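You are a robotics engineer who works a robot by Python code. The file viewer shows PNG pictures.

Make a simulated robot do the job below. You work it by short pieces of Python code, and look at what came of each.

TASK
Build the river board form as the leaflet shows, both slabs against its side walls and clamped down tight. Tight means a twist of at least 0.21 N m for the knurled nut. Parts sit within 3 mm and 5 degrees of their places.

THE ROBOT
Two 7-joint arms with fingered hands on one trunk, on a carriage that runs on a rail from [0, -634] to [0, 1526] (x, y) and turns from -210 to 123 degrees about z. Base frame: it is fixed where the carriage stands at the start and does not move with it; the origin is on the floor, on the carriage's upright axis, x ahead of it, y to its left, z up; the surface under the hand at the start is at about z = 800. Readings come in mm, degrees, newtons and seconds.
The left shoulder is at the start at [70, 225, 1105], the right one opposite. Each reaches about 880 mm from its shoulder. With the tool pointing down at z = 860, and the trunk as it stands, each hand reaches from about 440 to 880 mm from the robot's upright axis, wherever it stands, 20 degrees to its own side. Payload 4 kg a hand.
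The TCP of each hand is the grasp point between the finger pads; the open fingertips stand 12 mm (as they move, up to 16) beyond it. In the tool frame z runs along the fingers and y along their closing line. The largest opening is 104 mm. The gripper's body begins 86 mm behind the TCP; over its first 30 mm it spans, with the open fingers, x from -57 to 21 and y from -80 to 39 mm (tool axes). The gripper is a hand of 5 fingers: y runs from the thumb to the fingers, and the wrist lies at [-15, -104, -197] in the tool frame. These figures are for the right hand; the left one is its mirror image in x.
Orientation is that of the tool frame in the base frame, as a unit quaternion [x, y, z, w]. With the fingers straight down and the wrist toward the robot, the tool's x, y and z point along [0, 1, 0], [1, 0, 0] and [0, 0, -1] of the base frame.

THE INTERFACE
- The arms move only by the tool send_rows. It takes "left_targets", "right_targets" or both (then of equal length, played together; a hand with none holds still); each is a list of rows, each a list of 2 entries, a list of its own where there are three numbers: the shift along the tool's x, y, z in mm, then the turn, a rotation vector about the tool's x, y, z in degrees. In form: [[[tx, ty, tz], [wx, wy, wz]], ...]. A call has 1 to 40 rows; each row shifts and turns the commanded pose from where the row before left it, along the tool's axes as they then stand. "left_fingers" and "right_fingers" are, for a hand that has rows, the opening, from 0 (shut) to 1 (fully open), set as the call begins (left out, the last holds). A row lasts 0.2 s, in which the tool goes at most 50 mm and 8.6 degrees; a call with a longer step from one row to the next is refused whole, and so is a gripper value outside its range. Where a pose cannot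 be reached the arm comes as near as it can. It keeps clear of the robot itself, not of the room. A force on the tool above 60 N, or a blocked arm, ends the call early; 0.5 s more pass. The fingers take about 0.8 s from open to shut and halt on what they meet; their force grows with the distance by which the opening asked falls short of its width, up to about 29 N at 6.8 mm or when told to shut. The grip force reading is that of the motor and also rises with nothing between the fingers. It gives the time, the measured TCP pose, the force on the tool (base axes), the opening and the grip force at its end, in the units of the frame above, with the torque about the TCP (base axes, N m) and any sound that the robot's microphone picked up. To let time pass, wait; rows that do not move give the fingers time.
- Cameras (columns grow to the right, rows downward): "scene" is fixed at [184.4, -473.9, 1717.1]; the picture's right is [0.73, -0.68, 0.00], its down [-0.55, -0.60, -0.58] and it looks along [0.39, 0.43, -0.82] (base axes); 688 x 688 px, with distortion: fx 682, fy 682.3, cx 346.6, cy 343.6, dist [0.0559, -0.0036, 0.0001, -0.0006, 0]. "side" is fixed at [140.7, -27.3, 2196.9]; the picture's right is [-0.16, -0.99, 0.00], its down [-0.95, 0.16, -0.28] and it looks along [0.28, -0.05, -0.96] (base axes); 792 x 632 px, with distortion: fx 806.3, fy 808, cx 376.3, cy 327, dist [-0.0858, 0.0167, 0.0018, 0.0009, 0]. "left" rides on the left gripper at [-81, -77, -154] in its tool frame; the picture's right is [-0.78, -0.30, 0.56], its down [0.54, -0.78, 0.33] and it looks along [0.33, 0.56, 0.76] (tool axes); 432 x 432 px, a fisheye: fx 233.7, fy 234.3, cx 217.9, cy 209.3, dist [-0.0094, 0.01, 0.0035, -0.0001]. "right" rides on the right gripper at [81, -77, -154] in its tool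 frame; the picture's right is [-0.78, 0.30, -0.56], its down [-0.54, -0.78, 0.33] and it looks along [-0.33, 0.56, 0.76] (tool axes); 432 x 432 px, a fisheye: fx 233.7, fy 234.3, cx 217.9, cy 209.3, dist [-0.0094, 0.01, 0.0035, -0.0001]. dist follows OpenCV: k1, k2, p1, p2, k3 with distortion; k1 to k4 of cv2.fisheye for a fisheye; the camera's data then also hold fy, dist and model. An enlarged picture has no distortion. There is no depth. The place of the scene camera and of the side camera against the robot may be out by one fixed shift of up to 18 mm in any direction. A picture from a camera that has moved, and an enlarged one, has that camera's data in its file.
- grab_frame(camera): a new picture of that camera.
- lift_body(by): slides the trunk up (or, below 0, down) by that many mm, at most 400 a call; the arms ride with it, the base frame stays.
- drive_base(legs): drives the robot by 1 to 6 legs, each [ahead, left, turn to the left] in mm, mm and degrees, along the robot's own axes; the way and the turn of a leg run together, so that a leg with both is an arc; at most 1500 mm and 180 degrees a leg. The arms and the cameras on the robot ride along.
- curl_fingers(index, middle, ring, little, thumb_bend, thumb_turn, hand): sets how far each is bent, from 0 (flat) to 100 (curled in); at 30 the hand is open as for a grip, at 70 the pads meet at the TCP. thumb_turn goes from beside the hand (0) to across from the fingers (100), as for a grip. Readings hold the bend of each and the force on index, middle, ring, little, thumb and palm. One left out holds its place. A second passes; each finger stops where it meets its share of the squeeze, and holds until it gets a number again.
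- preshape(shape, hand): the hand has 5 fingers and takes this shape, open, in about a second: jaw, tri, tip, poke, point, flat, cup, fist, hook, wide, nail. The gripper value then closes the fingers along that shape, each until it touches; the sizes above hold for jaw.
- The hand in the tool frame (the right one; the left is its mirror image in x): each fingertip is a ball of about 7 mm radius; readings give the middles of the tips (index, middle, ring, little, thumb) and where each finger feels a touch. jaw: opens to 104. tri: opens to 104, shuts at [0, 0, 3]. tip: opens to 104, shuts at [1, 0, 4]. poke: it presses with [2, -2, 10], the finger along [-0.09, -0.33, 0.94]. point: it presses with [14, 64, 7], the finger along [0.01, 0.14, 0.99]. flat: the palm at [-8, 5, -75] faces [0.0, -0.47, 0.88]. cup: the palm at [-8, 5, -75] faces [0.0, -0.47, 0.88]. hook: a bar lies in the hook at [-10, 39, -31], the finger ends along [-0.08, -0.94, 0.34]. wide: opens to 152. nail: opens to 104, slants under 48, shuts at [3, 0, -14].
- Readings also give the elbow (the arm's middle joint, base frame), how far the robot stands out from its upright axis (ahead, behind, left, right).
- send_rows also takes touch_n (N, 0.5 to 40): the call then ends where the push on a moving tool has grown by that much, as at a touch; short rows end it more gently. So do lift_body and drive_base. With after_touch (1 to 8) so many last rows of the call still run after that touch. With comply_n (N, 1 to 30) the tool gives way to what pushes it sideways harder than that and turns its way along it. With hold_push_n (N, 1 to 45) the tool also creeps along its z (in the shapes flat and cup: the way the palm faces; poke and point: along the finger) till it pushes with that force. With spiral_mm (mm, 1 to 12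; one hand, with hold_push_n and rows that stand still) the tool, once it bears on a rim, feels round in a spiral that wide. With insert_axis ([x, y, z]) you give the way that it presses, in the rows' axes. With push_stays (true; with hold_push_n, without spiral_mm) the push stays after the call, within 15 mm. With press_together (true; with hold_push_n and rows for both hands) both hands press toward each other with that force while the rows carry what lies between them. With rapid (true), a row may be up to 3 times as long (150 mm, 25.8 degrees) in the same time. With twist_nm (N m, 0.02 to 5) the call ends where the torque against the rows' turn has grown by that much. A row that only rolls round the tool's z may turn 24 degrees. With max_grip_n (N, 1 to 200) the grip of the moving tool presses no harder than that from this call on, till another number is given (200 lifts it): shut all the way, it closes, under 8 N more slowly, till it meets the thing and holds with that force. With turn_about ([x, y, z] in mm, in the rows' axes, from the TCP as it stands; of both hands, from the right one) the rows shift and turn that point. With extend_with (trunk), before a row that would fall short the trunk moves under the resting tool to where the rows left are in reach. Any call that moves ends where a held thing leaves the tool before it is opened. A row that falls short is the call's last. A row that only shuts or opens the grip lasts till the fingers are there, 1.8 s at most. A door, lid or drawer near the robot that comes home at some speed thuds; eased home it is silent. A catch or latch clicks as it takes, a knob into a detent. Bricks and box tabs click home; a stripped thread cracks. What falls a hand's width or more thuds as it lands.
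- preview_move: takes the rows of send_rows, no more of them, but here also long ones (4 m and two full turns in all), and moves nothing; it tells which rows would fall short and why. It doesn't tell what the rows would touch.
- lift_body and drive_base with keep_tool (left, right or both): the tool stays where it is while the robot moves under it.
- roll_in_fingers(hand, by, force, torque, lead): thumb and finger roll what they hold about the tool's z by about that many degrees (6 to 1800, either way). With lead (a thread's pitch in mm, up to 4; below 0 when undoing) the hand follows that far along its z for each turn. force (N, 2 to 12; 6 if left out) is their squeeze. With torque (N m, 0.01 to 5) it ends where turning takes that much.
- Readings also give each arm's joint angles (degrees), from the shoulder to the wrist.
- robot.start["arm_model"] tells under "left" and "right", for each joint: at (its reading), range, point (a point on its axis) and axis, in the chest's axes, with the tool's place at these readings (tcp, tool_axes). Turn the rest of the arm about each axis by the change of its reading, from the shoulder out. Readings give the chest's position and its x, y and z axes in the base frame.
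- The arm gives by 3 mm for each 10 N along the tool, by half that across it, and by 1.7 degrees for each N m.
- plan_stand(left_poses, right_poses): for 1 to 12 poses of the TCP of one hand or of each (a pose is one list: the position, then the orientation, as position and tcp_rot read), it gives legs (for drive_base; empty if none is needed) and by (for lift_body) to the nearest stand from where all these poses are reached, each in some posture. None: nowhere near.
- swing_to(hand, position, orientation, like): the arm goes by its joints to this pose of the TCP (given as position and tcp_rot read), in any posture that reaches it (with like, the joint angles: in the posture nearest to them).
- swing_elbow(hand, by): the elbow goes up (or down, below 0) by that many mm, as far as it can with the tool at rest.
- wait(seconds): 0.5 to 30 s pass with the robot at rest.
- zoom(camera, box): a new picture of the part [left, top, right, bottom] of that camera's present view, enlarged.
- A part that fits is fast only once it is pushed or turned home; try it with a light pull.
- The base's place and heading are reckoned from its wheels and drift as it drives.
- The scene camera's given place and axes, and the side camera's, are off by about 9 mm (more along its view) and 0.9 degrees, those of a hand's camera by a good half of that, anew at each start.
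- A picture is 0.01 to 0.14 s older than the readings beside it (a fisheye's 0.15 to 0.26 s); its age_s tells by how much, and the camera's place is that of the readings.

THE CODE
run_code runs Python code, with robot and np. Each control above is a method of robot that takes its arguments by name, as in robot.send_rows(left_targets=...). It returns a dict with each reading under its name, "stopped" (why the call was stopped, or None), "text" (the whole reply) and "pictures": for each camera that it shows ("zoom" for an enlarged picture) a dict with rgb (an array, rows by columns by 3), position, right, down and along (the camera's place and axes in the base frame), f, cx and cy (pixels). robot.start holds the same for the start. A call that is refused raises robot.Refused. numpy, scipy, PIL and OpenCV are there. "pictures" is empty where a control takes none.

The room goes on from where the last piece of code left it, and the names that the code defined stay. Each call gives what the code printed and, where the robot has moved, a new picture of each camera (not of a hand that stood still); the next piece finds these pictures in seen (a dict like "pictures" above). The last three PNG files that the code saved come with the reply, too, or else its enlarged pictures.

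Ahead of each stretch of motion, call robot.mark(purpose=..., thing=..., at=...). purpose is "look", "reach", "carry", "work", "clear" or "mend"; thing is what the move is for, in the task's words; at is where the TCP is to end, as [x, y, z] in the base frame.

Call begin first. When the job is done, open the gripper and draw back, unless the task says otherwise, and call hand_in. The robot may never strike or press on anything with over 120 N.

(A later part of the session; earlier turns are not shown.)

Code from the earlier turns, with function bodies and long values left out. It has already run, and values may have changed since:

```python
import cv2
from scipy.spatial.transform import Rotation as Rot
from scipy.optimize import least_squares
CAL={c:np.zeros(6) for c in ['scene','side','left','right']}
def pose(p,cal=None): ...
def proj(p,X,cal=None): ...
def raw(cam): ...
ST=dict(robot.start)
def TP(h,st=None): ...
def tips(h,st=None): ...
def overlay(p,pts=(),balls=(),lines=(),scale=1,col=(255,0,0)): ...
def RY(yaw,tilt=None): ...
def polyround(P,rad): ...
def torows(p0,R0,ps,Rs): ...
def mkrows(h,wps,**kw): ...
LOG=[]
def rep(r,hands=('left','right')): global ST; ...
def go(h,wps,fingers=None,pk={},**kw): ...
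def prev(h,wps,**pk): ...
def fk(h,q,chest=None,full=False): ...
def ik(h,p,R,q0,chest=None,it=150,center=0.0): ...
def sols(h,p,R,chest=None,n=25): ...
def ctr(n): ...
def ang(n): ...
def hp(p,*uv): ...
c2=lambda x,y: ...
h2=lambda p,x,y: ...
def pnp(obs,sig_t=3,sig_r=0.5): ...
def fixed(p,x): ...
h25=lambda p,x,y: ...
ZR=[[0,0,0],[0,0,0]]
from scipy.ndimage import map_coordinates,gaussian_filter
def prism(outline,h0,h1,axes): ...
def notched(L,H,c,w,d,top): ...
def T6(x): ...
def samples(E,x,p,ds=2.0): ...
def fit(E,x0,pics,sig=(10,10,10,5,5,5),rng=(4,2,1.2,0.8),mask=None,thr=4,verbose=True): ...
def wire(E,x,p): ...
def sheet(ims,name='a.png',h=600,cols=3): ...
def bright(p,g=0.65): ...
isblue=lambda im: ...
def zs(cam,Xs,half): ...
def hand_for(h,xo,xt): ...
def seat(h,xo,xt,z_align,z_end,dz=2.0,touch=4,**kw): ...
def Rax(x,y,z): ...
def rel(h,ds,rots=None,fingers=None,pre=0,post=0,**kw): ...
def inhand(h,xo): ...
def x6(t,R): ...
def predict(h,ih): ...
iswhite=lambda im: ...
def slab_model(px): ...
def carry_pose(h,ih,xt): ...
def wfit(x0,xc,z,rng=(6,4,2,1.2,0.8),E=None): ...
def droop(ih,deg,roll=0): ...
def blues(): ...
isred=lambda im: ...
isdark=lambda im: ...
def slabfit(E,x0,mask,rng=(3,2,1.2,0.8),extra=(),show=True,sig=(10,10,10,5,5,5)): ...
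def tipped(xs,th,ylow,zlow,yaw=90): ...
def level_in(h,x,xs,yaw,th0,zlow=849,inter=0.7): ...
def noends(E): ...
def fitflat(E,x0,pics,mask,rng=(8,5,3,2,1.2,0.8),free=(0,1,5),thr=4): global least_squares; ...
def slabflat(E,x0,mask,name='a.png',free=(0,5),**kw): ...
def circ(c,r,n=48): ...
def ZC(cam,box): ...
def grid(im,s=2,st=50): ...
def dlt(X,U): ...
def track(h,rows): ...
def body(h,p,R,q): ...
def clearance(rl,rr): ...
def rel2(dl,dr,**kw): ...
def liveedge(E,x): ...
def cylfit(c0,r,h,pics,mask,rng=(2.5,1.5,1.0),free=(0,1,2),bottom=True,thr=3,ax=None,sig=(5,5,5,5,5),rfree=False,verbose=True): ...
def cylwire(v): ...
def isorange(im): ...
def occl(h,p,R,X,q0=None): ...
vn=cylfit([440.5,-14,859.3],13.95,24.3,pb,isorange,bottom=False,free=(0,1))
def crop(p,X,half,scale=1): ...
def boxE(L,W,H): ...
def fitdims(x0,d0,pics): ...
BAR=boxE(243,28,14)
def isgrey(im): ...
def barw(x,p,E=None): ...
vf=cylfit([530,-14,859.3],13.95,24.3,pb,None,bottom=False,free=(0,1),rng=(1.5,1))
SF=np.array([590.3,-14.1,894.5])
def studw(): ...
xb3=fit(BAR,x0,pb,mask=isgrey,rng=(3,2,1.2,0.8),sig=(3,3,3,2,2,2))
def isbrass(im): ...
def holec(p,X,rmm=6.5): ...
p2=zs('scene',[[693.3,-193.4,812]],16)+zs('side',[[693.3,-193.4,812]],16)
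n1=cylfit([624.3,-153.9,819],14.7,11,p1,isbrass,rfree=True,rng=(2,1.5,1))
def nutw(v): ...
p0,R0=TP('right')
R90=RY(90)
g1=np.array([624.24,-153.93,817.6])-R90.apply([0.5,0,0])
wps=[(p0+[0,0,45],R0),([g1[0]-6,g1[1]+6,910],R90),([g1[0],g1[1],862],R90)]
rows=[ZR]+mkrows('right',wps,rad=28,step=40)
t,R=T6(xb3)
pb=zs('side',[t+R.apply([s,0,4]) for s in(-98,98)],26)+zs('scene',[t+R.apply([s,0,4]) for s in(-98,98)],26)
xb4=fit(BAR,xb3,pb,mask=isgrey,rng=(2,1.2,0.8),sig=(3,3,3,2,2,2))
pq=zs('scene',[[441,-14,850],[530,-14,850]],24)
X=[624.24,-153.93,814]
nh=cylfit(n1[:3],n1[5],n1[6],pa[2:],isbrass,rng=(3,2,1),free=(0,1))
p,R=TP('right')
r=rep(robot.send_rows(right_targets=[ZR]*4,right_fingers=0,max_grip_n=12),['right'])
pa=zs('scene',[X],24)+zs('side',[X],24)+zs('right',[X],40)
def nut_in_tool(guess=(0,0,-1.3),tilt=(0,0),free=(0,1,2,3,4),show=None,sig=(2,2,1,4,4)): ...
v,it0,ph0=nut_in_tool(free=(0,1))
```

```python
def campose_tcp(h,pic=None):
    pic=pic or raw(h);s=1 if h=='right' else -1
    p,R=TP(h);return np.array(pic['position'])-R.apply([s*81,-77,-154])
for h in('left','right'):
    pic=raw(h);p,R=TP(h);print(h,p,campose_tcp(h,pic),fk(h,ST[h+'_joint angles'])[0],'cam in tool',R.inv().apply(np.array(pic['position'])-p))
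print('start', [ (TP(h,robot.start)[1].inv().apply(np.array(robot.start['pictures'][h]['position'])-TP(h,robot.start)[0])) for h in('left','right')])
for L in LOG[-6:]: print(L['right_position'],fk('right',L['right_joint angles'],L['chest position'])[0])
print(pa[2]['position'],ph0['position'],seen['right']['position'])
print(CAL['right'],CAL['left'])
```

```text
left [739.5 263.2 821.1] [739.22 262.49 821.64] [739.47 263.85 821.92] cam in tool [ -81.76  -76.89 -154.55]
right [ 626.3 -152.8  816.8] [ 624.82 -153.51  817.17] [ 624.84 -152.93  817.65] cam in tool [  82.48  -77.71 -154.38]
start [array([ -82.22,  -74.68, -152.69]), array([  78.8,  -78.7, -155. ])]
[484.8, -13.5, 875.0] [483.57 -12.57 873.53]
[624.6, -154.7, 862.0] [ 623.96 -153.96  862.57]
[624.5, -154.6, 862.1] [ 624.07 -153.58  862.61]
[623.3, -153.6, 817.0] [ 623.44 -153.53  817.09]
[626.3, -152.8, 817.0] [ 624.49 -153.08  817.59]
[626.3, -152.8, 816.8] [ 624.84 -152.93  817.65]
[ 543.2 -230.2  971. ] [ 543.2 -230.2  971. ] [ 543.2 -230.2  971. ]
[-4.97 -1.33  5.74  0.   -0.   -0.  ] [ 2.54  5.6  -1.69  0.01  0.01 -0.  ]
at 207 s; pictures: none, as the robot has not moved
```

```python
def fix(h):
    c=campose_tcp(h);f=fk(h,ST[h+'_joint angles'])[0];rd=np.array(LOG[-1][h+'_position'])
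    e=0.55*c+0.3*f+0.15*rd;ST[h+'_position']=e.tolist();print('  est',h,e,'cam',c,'fk',f);return e
fix('right');p0,R0=TP('right');itn=R0.inv().apply(np.array([624.25,-152.9,818.3])-p0);print(itn)
Rn=RY(110);tg=np.r_[SF[:2],894.5+4+17.3]-Rn.apply(itn);print(tg)
robot.mark(purpose='carry',thing='first knurled nut onto the far stud',at=(tg-[0,0,6]).tolist())
r=go('right',[(p0+[2,0,75],R0),([tg[0]+3,tg[1]-14,934],Rn),(tg,Rn)],pk=dict(rad=24,step=36))
fix('right')
v,it,ph=nut_in_tool(guess=itn,free=(0,1,3,4))
pa=zs('scene',[SF+[0,0,10]],20)+zs('side',[SF+[0,0,10]],20)
ph=zs('right',[SF+[0,0,8]],42)[0]
sheet([overlay(bright(p),lines=nutw(v)+studw()) for p in pa+[ph]],cols=3,h=520)
```

```text
est right [ 625.05 -153.23  817.26] cam [ 624.82 -153.51  817.17] fk [ 624.84 -152.93  817.65]
[ 0.79  0.33 -1.04]
[591.15 -14.14 914.76]
t 209.1 stopped: None |  {}
  right [588.1 -14.4 916.3] ypr [109.45  -0.11   0.02] F [-0.4, 0.4, -0.7] T [-0.03, 0.0, 0.0] w 24.5 g 11.6 [10.6, 0.0, 0.0, 0.0, 10.6, 0.1] q [82.6, 18.6, -75.1, 64.6, 111.6, -82.2, -65.4]
  est right [588.64 -14.04 916.75] cam [588.74 -13.67 917.53] fk [588.74 -14.55 915.54]
nut in tool [ 0.24  1.35 -1.04] axis in tool (deg) [ 0.42 -2.63] world [587.97 -12.85 917.79  -2.6   -0.6 ]
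at 209 s; pictures: scene, right, side, a.png
```

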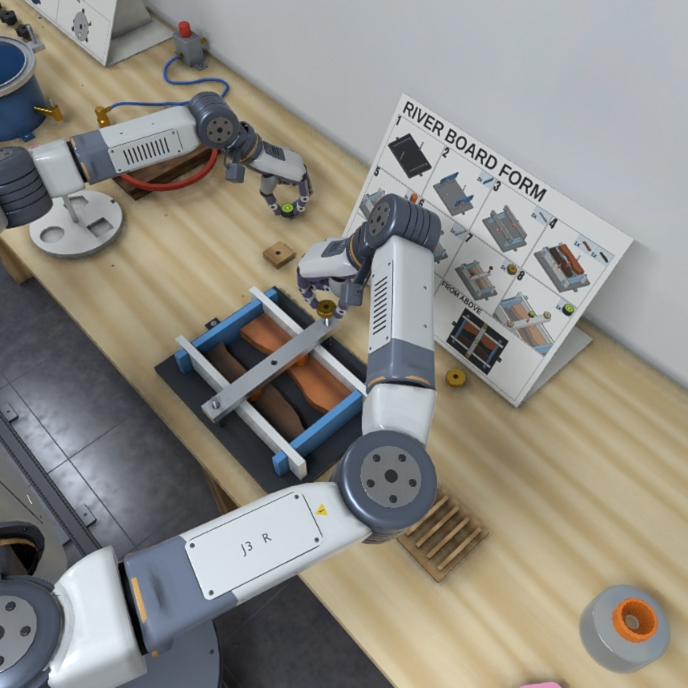

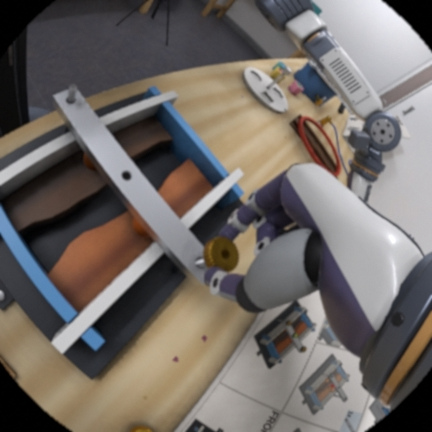

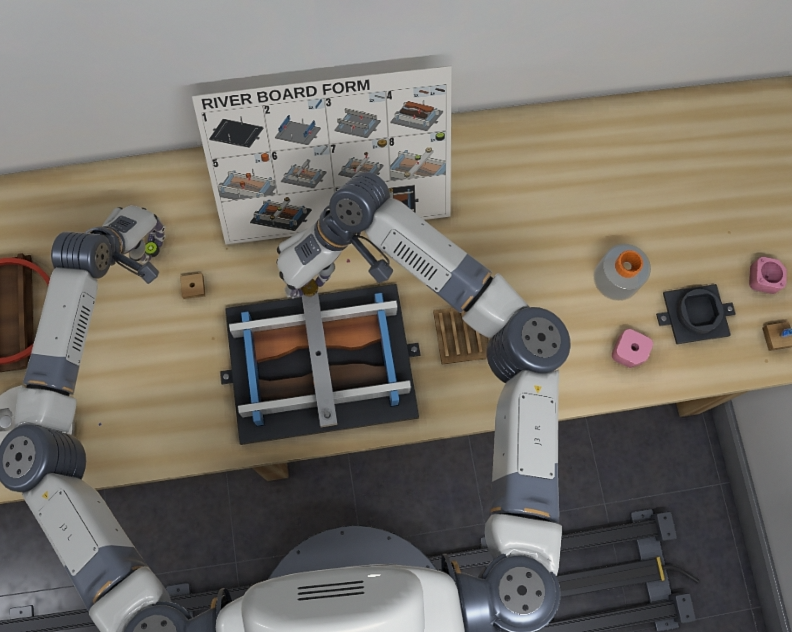

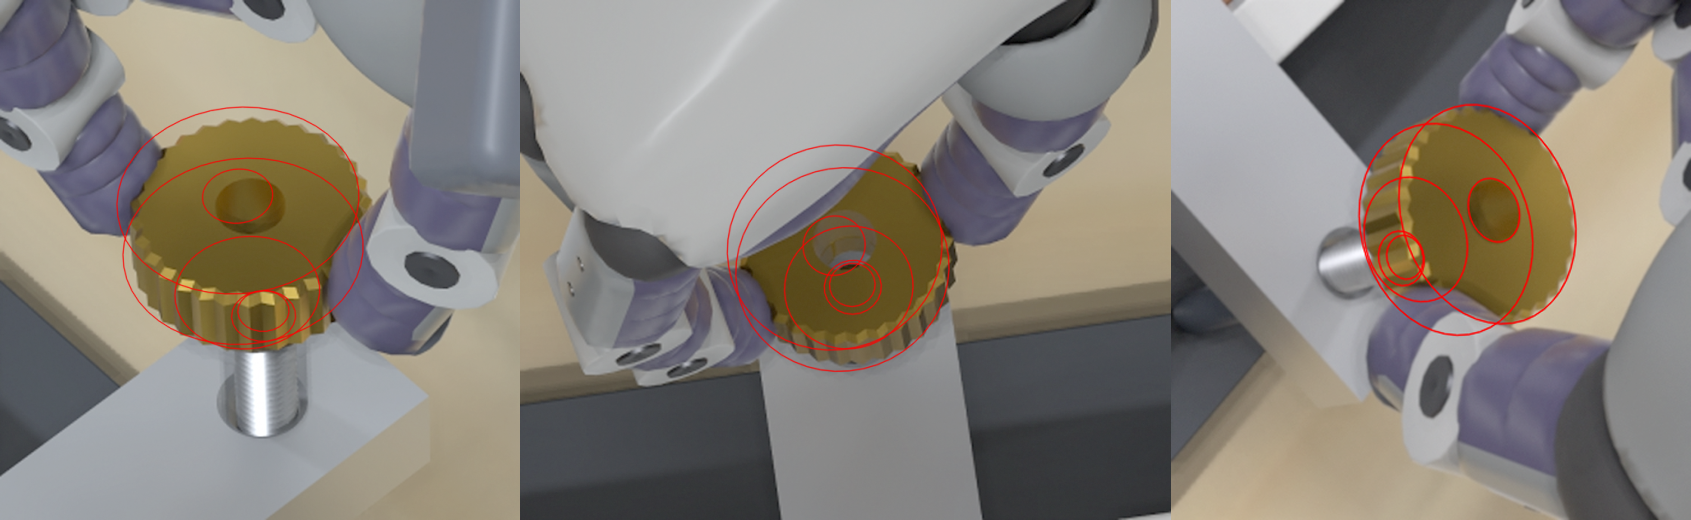

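```python
def curvefit(model,v0,pics,free,sig,rng=(2,1.2,0.8),mask=None,thr=2.5,verbose=True):
    v=np.array(v0,float);v0=v.copy();free=list(free)
    ims=[gaussian_filter((p['rgb']/255.)**0.7*255,(1,1,0)) for p in pics]
    for rg in rng:
        Dd=[]
        for p,im in zip(pics,ims):
            W,Dv,wt=model(v,pose(p)[0]);uv=proj(p,W);tg=proj(p,W+Dv*.1)-uv;tg/=np.linalg.norm(tg,axis=1)[:,None];nm=np.c_[-tg[:,1],tg[:,0]]
            ppm=p['f']/np.median((W-pose(p)[0])@pose(p)[1][:,2]);rr=max(3,rg*ppm);ss=np.arange(-rr,rr+.01,.5);H,Wd=im.shape[:2]
            ok=(uv[:,0]>rr+3)&(uv[:,0]<Wd-rr-3)&(uv[:,1]>rr+3)&(uv[:,1]<H-rr-3)
            q=uv[:,None]+ss[None,:,None]*nm[:,None]
            prof=np.stack([map_coordinates(im[...,c],[q[...,1],q[...,0]],order=1) for c in range(3)],-1)
            g=np.linalg.norm(np.gradient(prof,axis=1),axis=2)*2*max(1,ppm/6);k=(g*np.exp(-0.5*(ss/rr)**2)).argmax(1);gm=g[np.arange(len(k)),k]
            ok&=(gm>thr)&(k>0)&(k<len(ss)-1);Q=uv+ss[k][:,None]*nm
            if mask is not None:
                mm=cv2.dilate(mask(p['rgb']).astype(np.uint8),np.ones((9,9),np.uint8));qq=np.clip(np.round(Q).astype(int),0,[Wd-1,H-1]);ok&=mm[qq[:,1],qq[:,0]]>0
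            Dd.append((p,ok,Q,nm,ppm,wt))
        def res(z):
            w=v.copy();w[free]=z
            return np.concatenate([(((proj(p,model(w,pose(p)[0])[0])-Q)*nm).sum(1)/ppm/0.25*wt)[ok] for p,ok,Q,nm,ppm,wt in Dd]+[(w-v0)[free]/np.array(sig)[free]])
        s=least_squares(res,v[free],loss='cauchy',f_scale=max(1,rg));v[free]=s.x
    if verbose: print('fit',v,'n',[int(d[1].sum()) for d in Dd],'med',np.median(np.abs(s.fun))*0.25)
    return v
NUTP=dict(r=14.6,h=10.6,rt=14.3,zt=0.4)
def nutmodel(v,o):
    R=Rot.from_rotvec(np.radians([v[3],v[4],0]));ol=R.inv().apply(o-v[:3]);a0=np.arctan2(ol[1],ol[0]);S=[];D=[];w=[]
    def arc(r,z,A,wt):
        for a in A:S.append([r*np.cos(a),r*np.sin(a),z]);D.append([-np.sin(a),np.cos(a),0]);w.append(wt)
    arc(4.3,0,np.linspace(0,2*np.pi,36,endpoint=False),1.5)
    arc(v[5],-v[7],a0+np.linspace(1.65,2*np.pi-1.65,70),.6);arc(v[8],-v[6],a0+np.linspace(-1.45,1.45,70),.6)
    return R.apply(S)+v[:3],R.apply(D),np.array(w)
def nutw2(v):
    R=Rot.from_rotvec(np.radians([v[3],v[4],0]));return [R.apply(circ([0,0,z],r))+v[:3] for r,z in((4.3,0),(v[5],-v[7]),(v[8],-v[6]),(4.3,-18))]
# calibrate the rim sizes on the second nut, which lies flat
NV=curvefit(nutmodel,[693.3,-193.4,819,0,0,14.5,10.8,0.7,14.6],p2,(0,1,2,5,6,7,8),[2,2,2,3,3,.5,1,.5,.5],mask=isbrass)
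def nutfit(c,pics,tilt=(0,0),free=(0,1,2,3,4),rng=(2.5,1.5,1,0.7)):
    v=curvefit(nutmodel,np.r_[c,tilt,NV[5:]],pics,free,[3,3,3,4,4,1,1,1,1],mask=isbrass,rng=rng)
    R=Rot.from_rotvec(np.radians([v[3],v[4],0]));print('   top',v[:3],'hub bottom',v[:3]+R.apply([0,0,-18]));return v
vv=nutfit([588.6,-14.4,917.5],pa)
sheet([overlay(bright(p),lines=nutw2(vv)+studw()) for p in pa]+[overlay(bright(p),lines=nutw2(NV)) for p in p2],cols=2,h=520)
```

```text
fit [ 693.24 -193.42  819.1     0.      0.     14.59    9.74    0.96   14.72] n [176, 176] med 0.07392379713921654
fit [588.82 -14.29 917.12  -1.34  -0.21  14.59   9.74   0.96  14.72] n [151, 48] med 0.10794409453877467
   top [588.82 -14.29 917.12] hub bottom [588.89 -14.72 899.13]
at 209 s; pictures: a.png
```

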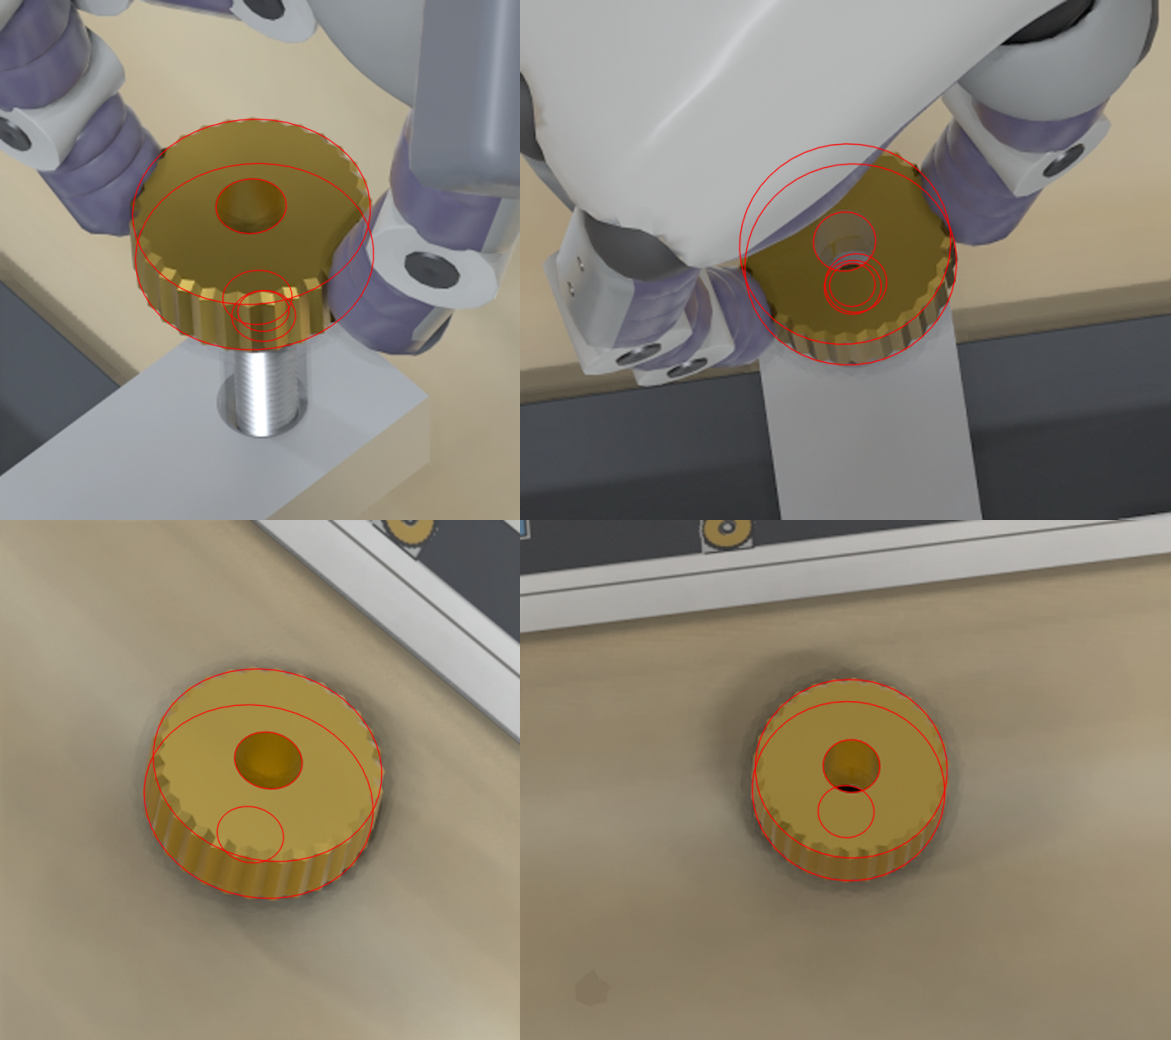

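```python
def nut_to(h,v,S,zs_,touch=3):
    p0,R0=TP(h);D=Rot.from_rotvec(np.radians([v[3],v[4],0])).inv()
    c=np.r_[S[:2],v[2]];p1=c+D.apply(p0-v[:3]);R1=D*R0
    return rep(robot.send_rows(**{h+'_targets':torows(p0,R0,[p1-[0,0,z] for z in zs_],[R1]*len(zs_))},touch_n=touch),[h])
vv[3]*=0.8
r=nut_to('right',vv,SF,[1,2,3.5,5,6.5,8,9.5,11,12.5])
e=fix('right')
pa=zs('scene',[SF+[0,0,8]],20)+zs('side',[SF+[0,0,8]],20)
vv=nutfit([SF[0],SF[1],e[2]+0.5],pa)
ph=zs('right',[SF+[0,0,8]],42)[0]
sheet([overlay(bright(p),lines=nutw2(vv)) for p in pa]+[bright(ph)['rgb']],cols=3,h=520)
```

```text
t 211.0 stopped: stopped in row 7 (right hand): the force on the tool changed by as much as was asked; the commanded pose now lies on the row's line, as far along as the tool got |  {}
  right [591.9 -14.3 910.1] ypr [109.58   0.29   1.  ] F [0.1, -0.1, 0.4] T [-0.02, 0.04, 0.02] w 24.5 g 12.6 [10.8, 0.0, 0.1, 0.0, 10.7, 0.1] q [81.7, 18.2, -74.5, 63.2, 111.8, -82.1, -66.7]
  est right [591.64 -13.61 910.3 ] cam [591.53 -13.44 910.51] fk [591.69 -13.57 910.03]
fit [591.85 -13.16 911.85  -1.2    2.19  14.59   9.74   0.96  14.72] n [152, 80] med 0.11403619608701582
   top [591.85 -13.16 911.85] hub bottom [591.16 -13.54 893.86]
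at 211 s; pictures: scene, right, side, a.png
```

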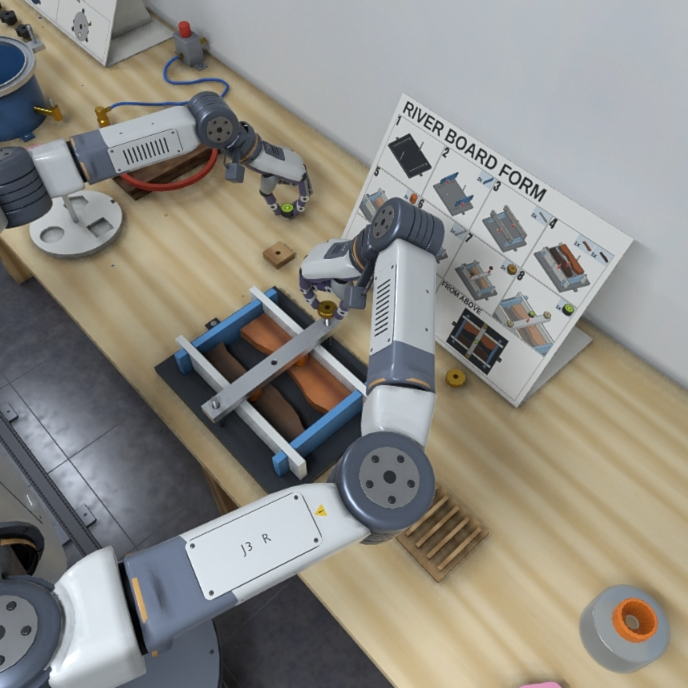

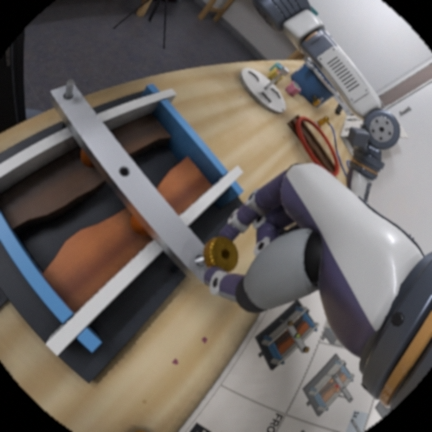

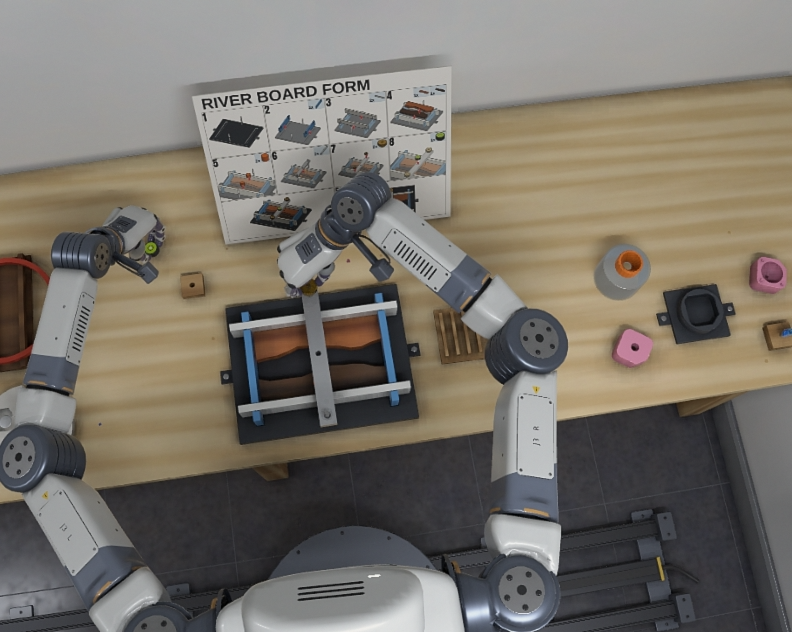

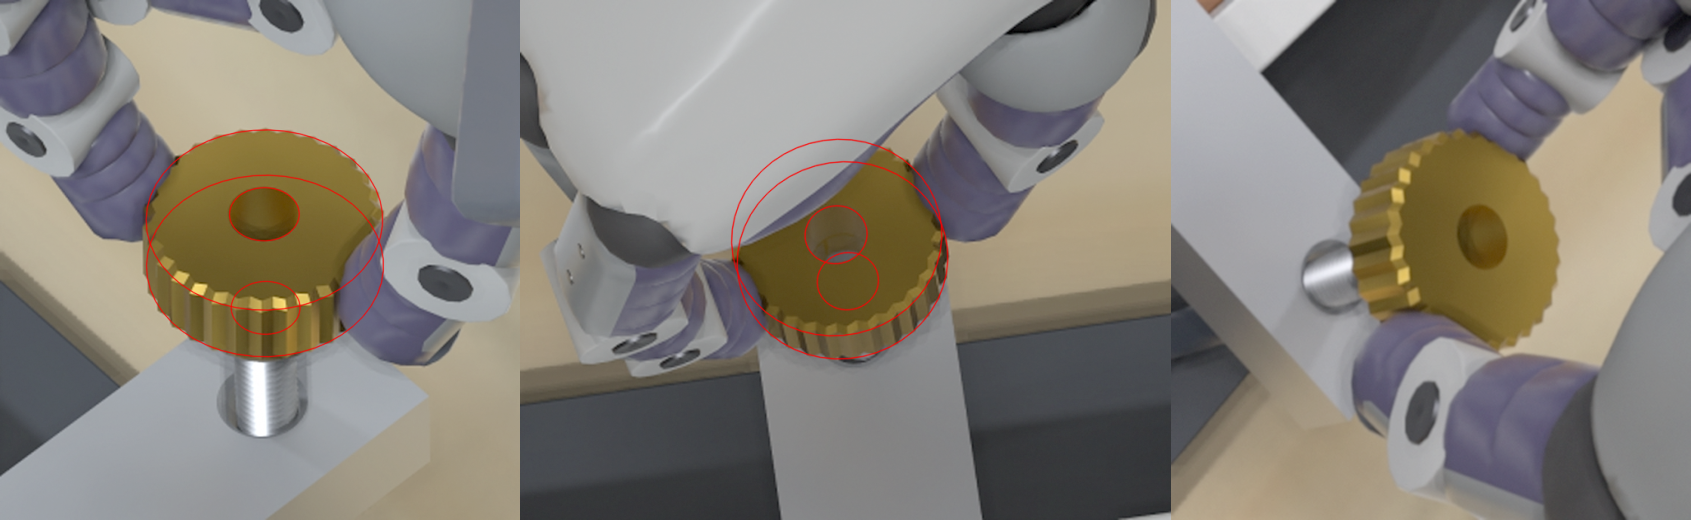

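```python
robot.mark(purpose='work',thing='first knurled nut',at=[590.3,-14.1,892])
r=rel('right',[[-0.6,-0.4,0],[-1.2,-0.8,0]],post=2,hold_push_n=3)
print(r['text'][:400])
e=fix('right')
def nutlook(S,z,show=True,tilt=(0,0),h='right',free=(0,1,2,3,4)):
    pa=zs('scene',[np.r_[S[:2],z-8]],20)+zs('side',[np.r_[S[:2],z-8]],20)
    v=nutfit([S[0],S[1],z],pa,tilt=tilt,free=free)
    if show:
        ph=zs(h,[np.r_[S[:2],z-8]],42)
        sheet([overlay(bright(p),lines=nutw2(v)) for p in pa]+[bright(p)['rgb'] for p in ph],cols=3,h=520)
    return v
vv=nutlook(SF,e[2]+1.2)
```

```text
t 212.3 stopped: None |  {'left_mean force': [-0.16, -0.34, 0.08], 'right_mean force': [0.12, 0.03, -0.77]}
  right [590.2 -14.3 905.4] ypr [109.58   0.29   1.  ] F [-0.7, 0.1, -1.1] T [-0.01, 0.0, 0.0] w 24.5 g 11.8 [10.6, 0.0, 0.0, 0.0, 10.7, 0.0] q [81.2, 18.4, -74.5, 63.4, 111.5, -81.8, -66.9]
time_s: 212.3
left_position: [739.5, 263.2, 821.1]
left_tcp_rot: [0.867, 0.497, 0.0, -0.003]
left_force: [0.5, -0.2, 0.0]
left_mean force: [-0.16, -0.34, 0.08]
left_wrist_torque: [0.02, 0.01, 0.01]
left_width: 14.9
left_finger_force: 17.3
left_shape: tri
left_bend: [63.0, 64.0, 100.0, 100.0, 62.0, 100.0]
left_finger forces: [8.6, 8.8, 0.0, 0.1, 17.2, 0.0]
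left_fingertips: [[-8.7, 15.0, 4.1], [10.3
  est right [591.12 -14.55 906.17] cam [591.03 -14.54 906.91] fk [591.73 -14.71 905.2 ]
fit [591.43 -13.81 907.34  -1.1    2.11  14.59   9.74   0.96  14.72] n [154, 70] med 0.09288598854488843
   top [591.43 -13.81 907.34] hub bottom [590.77 -14.15 889.36]
at 212 s; pictures: scene, right, side, a.png
```

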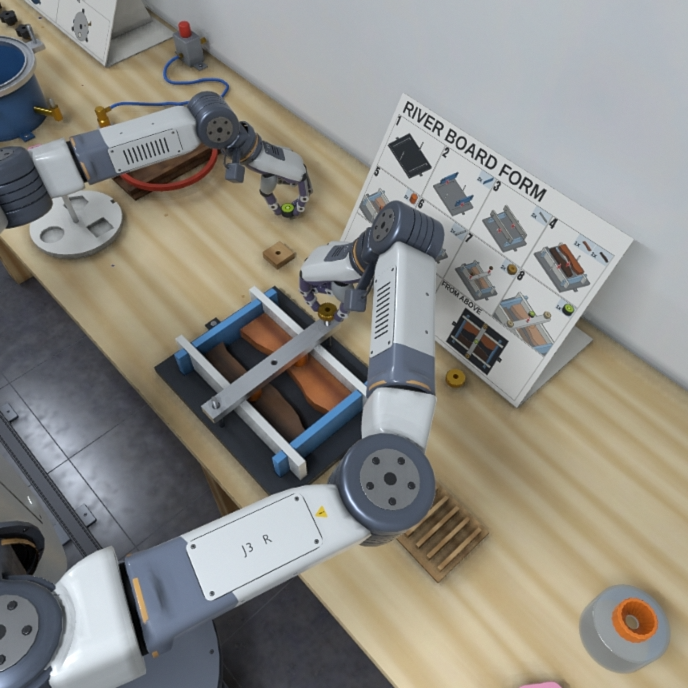

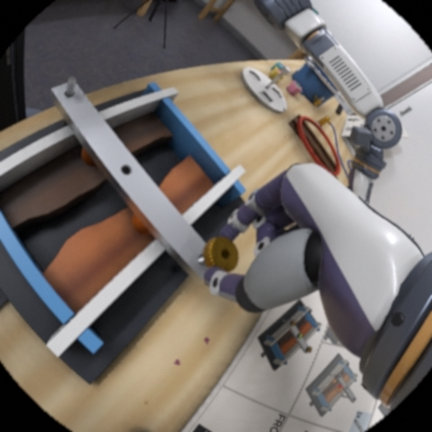

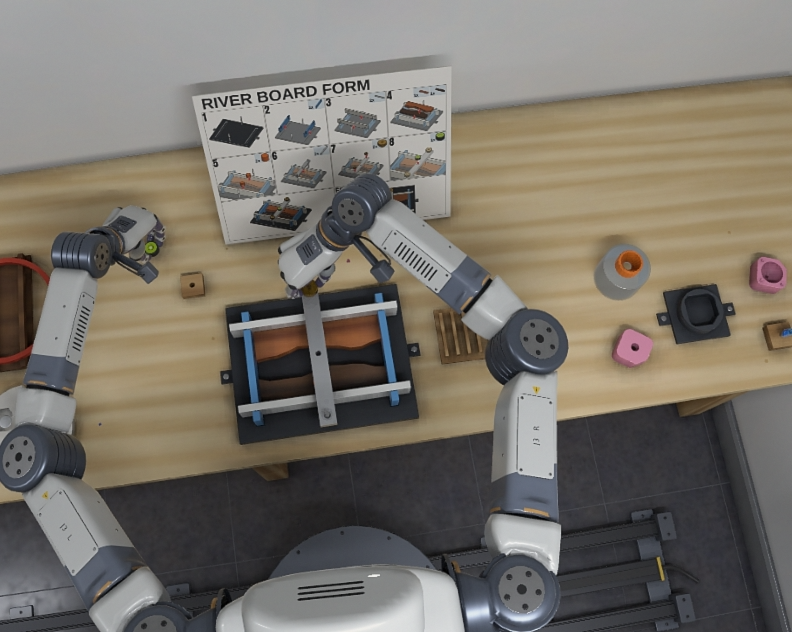

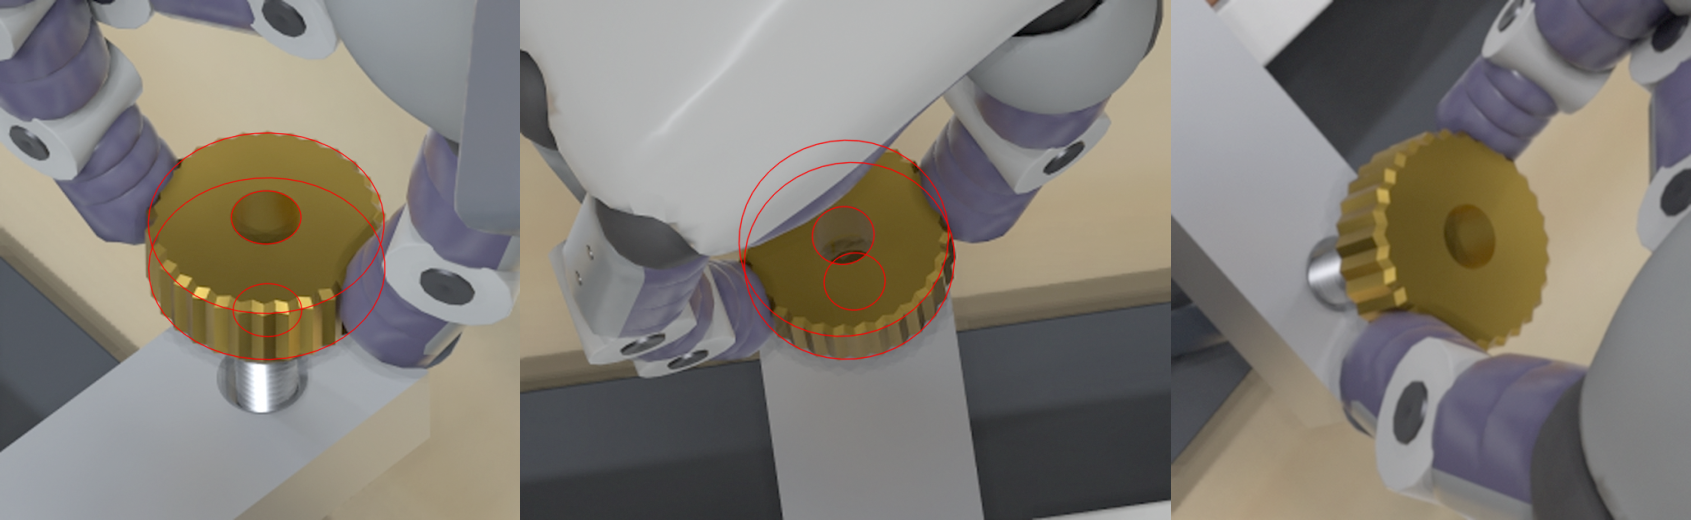

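```python
r=rel('right',[[-0.6,-0.1,-z] for z in(1.5,3,4.5,6,7.5,9,10.5,12)],touch_n=3)
e=fix('right');vv=nutlook(SF,e[2]+1.2)
```

```text
t 214.0 stopped: None |  {}
  right [590.9 -14.4 895.2] ypr [109.58   0.18   1.02] F [-1.3, -1.0, 1.6] T [-0.01, -0.01, -0.02] w 24.5 g 12.1 [10.5, 0.0, 0.1, 0.1, 11.0, 0.0] q [80.2, 18.5, -74.6, 63.5, 111.0, -81.2, -67.4]
  est right [591.18 -15.17 895.4 ] cam [591.44 -15.29 895.74] fk [590.84 -15.35 894.87]
fit [590.42 -14.09 897.24  -0.58   0.35  14.59   9.74   0.96  14.72] n [152, 44] med 0.10774202970646529
   top [590.42 -14.09 897.24] hub bottom [590.31 -14.27 879.24]
at 214 s; pictures: scene, right, side, a.png
```

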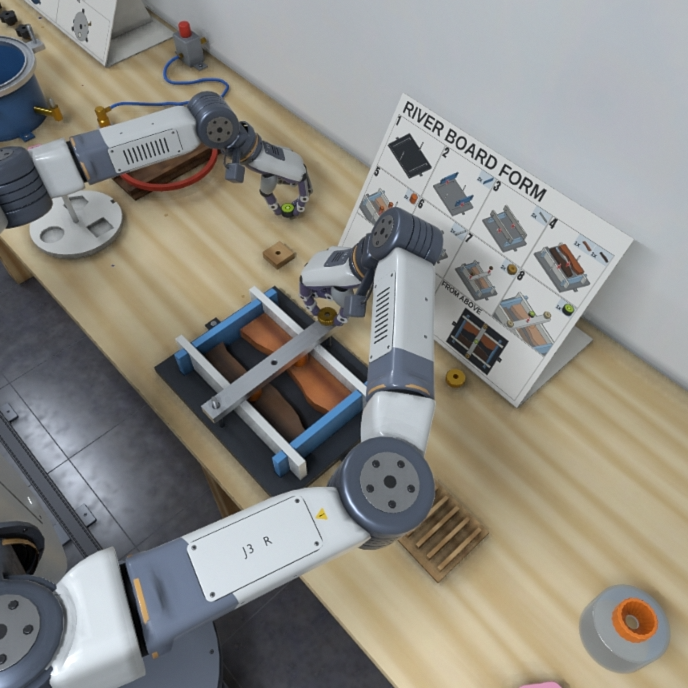

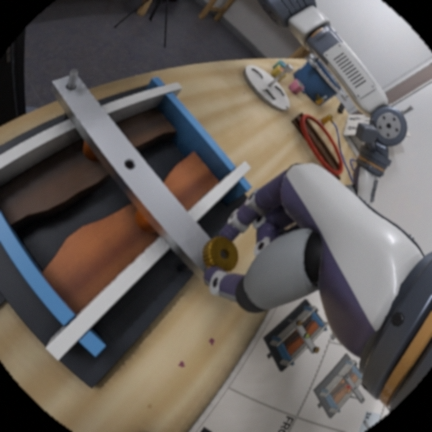

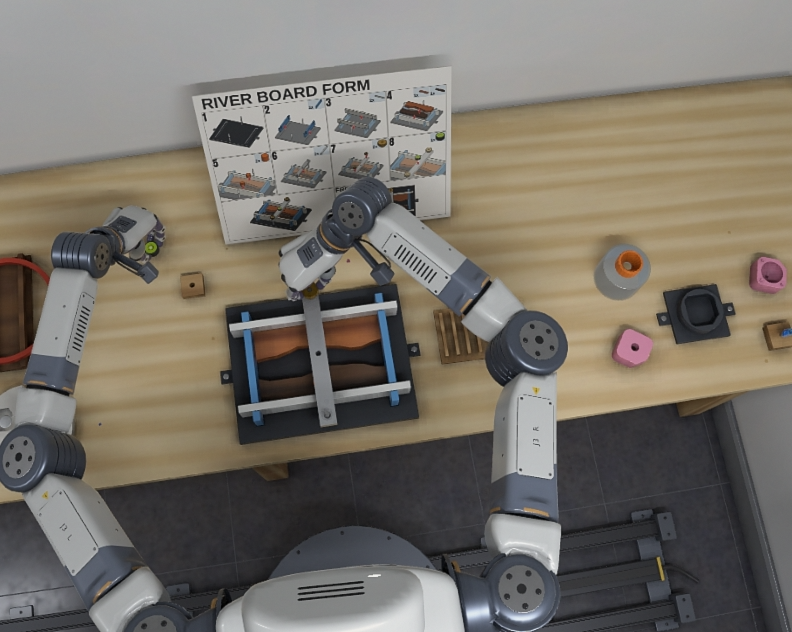

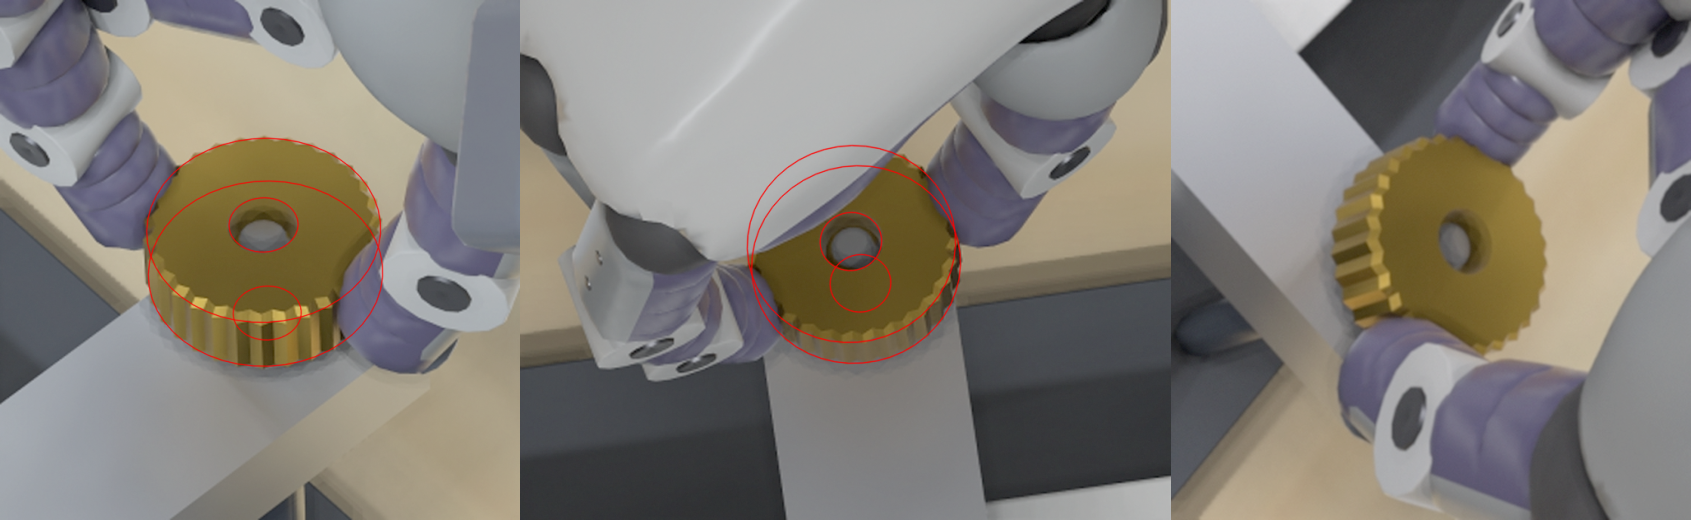

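```python
r=robot.roll_in_fingers(hand='right',by=720,force=6,torque=0.08,lead=1.25)
rep(r,['right']);print([l for l in r['text'].split('\n') if not l.startswith(('left_','right_'))]);print(r['right_fingertips'])
e=fix('right');vv=nutlook(SF,895.5)
```

```text
t 250.1 stopped: None |  {}
  right [590.6 -15.  892.4] ypr [109.58   0.29   1.  ] F [-0.6, 0.0, 0.1] T [0.02, 0.0, 0.0] w 31.6 g 0.0 [0.0, 0.1, 0.0, 0.1, 0.0, 0.1] q [79.8, 18.4, -74.6, 63.5, 110.8, -81.0, -67.5]
['time_s: 250.1', 'trunk travel left (down, up): [-604.0, 336.0]', 'robot x, y, heading: [-5.5, 0.5, 0.1]', 'stands out: [794.0, 228.0, 1746.0, 854.0]', 'chest position: [-0.1, -0.1, 1108.7]', 'chest axes: [[1.0, 0.0, 0.0], [0.0, 1.0, 0.0], [0.0, 0.0, 1.0]]', 'fingers rolled: 722.0', 'strokes: 18']
[[5.0, 21.5, 4.4], [-8.8, -1.8, -51.0], [-25.2, -6.0, -59.6], [-35.7, -6.8, -65.8], [-5.3, -21.7, 2.8]]
  est right [590.53 -14.55 891.99] cam [590.63 -14.64 892.41] fk [590.31 -14.16 891.03]
fit [590.36 -14.09 893.98   0.13   1.09  14.59   9.74   0.96  14.72] n [157, 51] med 0.09641675349148045
   top [590.36 -14.09 893.98] hub bottom [590.02 -14.05 875.98]
at 250 s; pictures: scene, right, side, a.png
```

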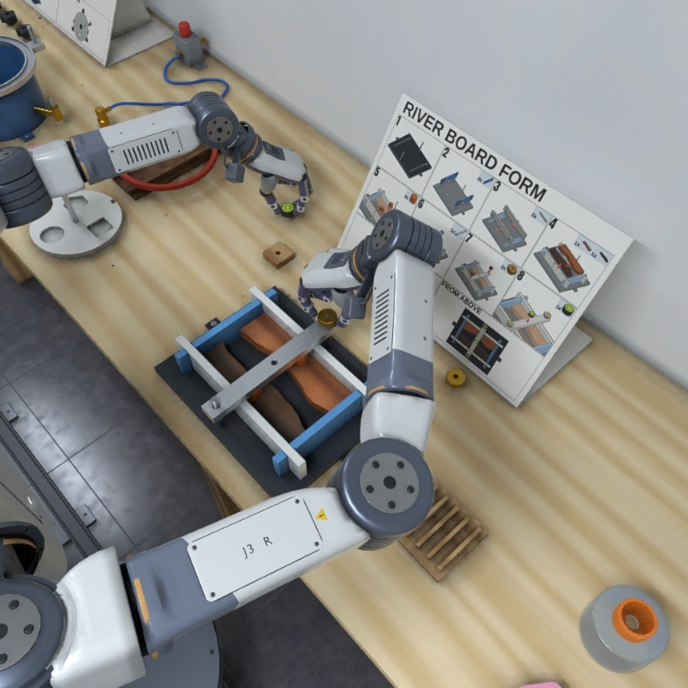

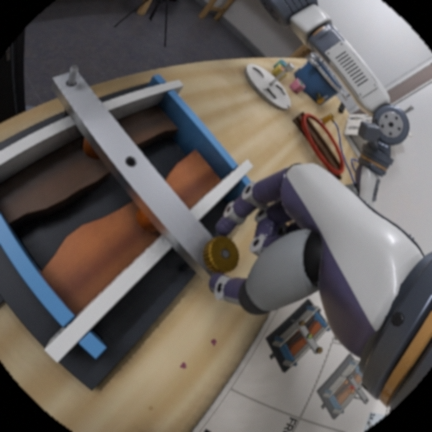

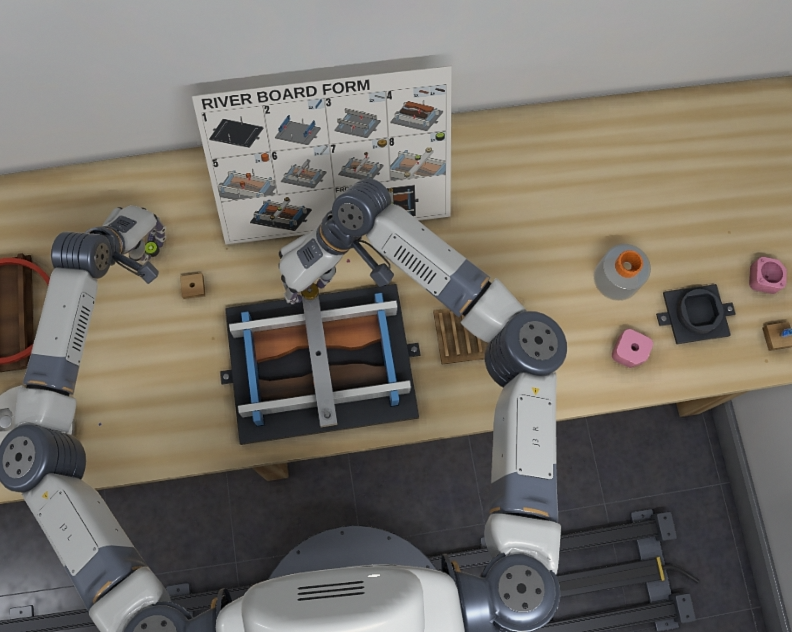

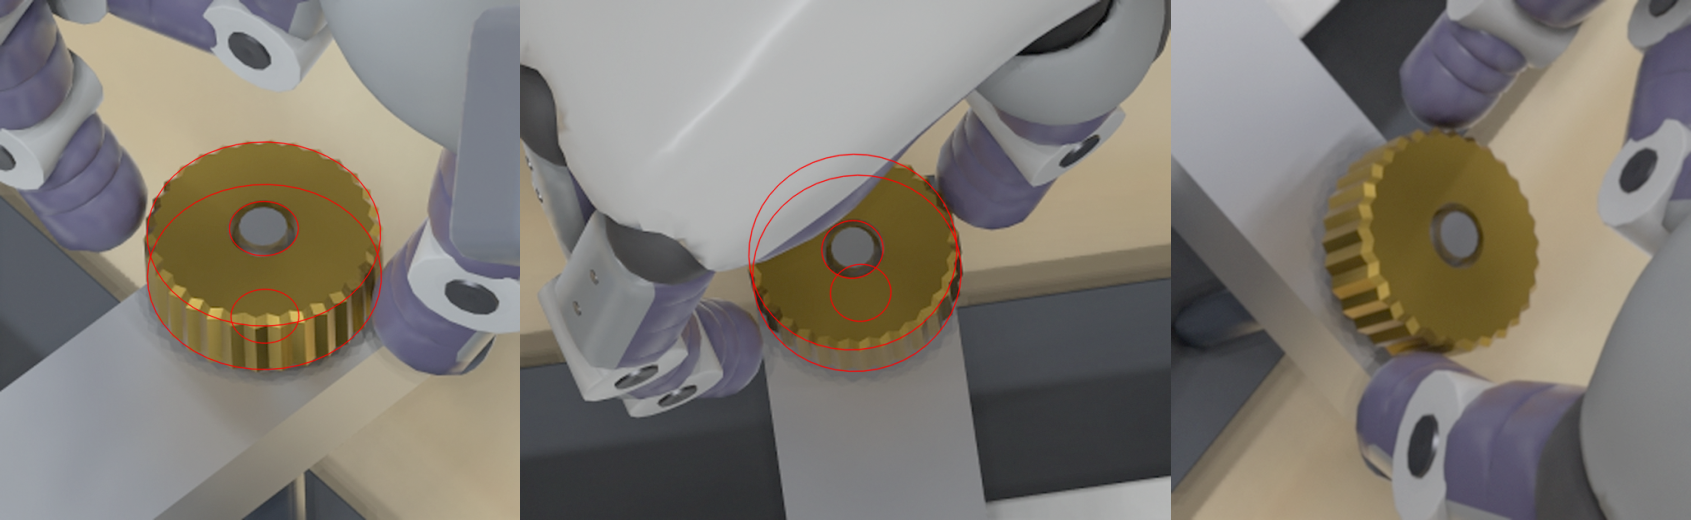

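```python
def roll(**kw):
    r=robot.roll_in_fingers(hand='right',**kw);rep(r,['right'])
    print([l for l in r['text'].split('\n') if not l.startswith(('left_','right_','trunk','robot x','stands','chest','time_s'))]);return r
r=roll(by=400,force=6,torque=0.06,lead=1.3)
e=fix('right');vv=nutlook(SF,892.8)
t,R=T6(xb4)
pb=zs('side',[t+R.apply([s,0,4]) for s in(-98,30)],26)+zs('scene',[t+R.apply([s,0,4]) for s in(-98,30)],26)
xb5=fit(BAR,xb4,pb,mask=isgrey,rng=(2,1.2,0.8),sig=(3,3,3,2,2,2));t,R=T6(xb5);print(t+R.apply([-105.7,0,0]),t+R.apply([105.7,0,0]))
```

```text
t 274.9 stopped: None |  {'left_mean force': [-0.03, 0.01, 0.08], 'right_mean force': [0.7, -1.01, 0.17]}
  right [591.8 -14.3 890. ] ypr [109.58   0.29   1.  ] F [-0.1, 0.0, -0.3] T [-0.01, 0.0, 0.05] w 30.7 g 0.1 [0.1, 0.0, 0.1, 0.0, 0.2, 0.0] q [79.7, 18.4, -74.6, 63.4, 110.7, -80.9, -67.6]
['fingers rolled: 401.0', 'strokes: 11']
  est right [591.46 -14.1  890.29] cam [591.63 -13.84 890.61] fk [590.96 -14.49 889.84]
fit [590.52 -14.24 892.11   1.35   2.85  14.59   9.74   0.96  14.72] n [162, 51] med 0.11365184409057677
   top [590.52 -14.24 892.11] hub bottom [589.63 -13.81 874.14]
fit [484.44 -13.69 861.42  -0.19   0.46   0.24] n [79, 83, 99, 92] med 0.022307295922278012
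[378.74 -14.14 862.26] [590.13 -13.24 860.58]
at 275 s; pictures: scene, side, a.png
```

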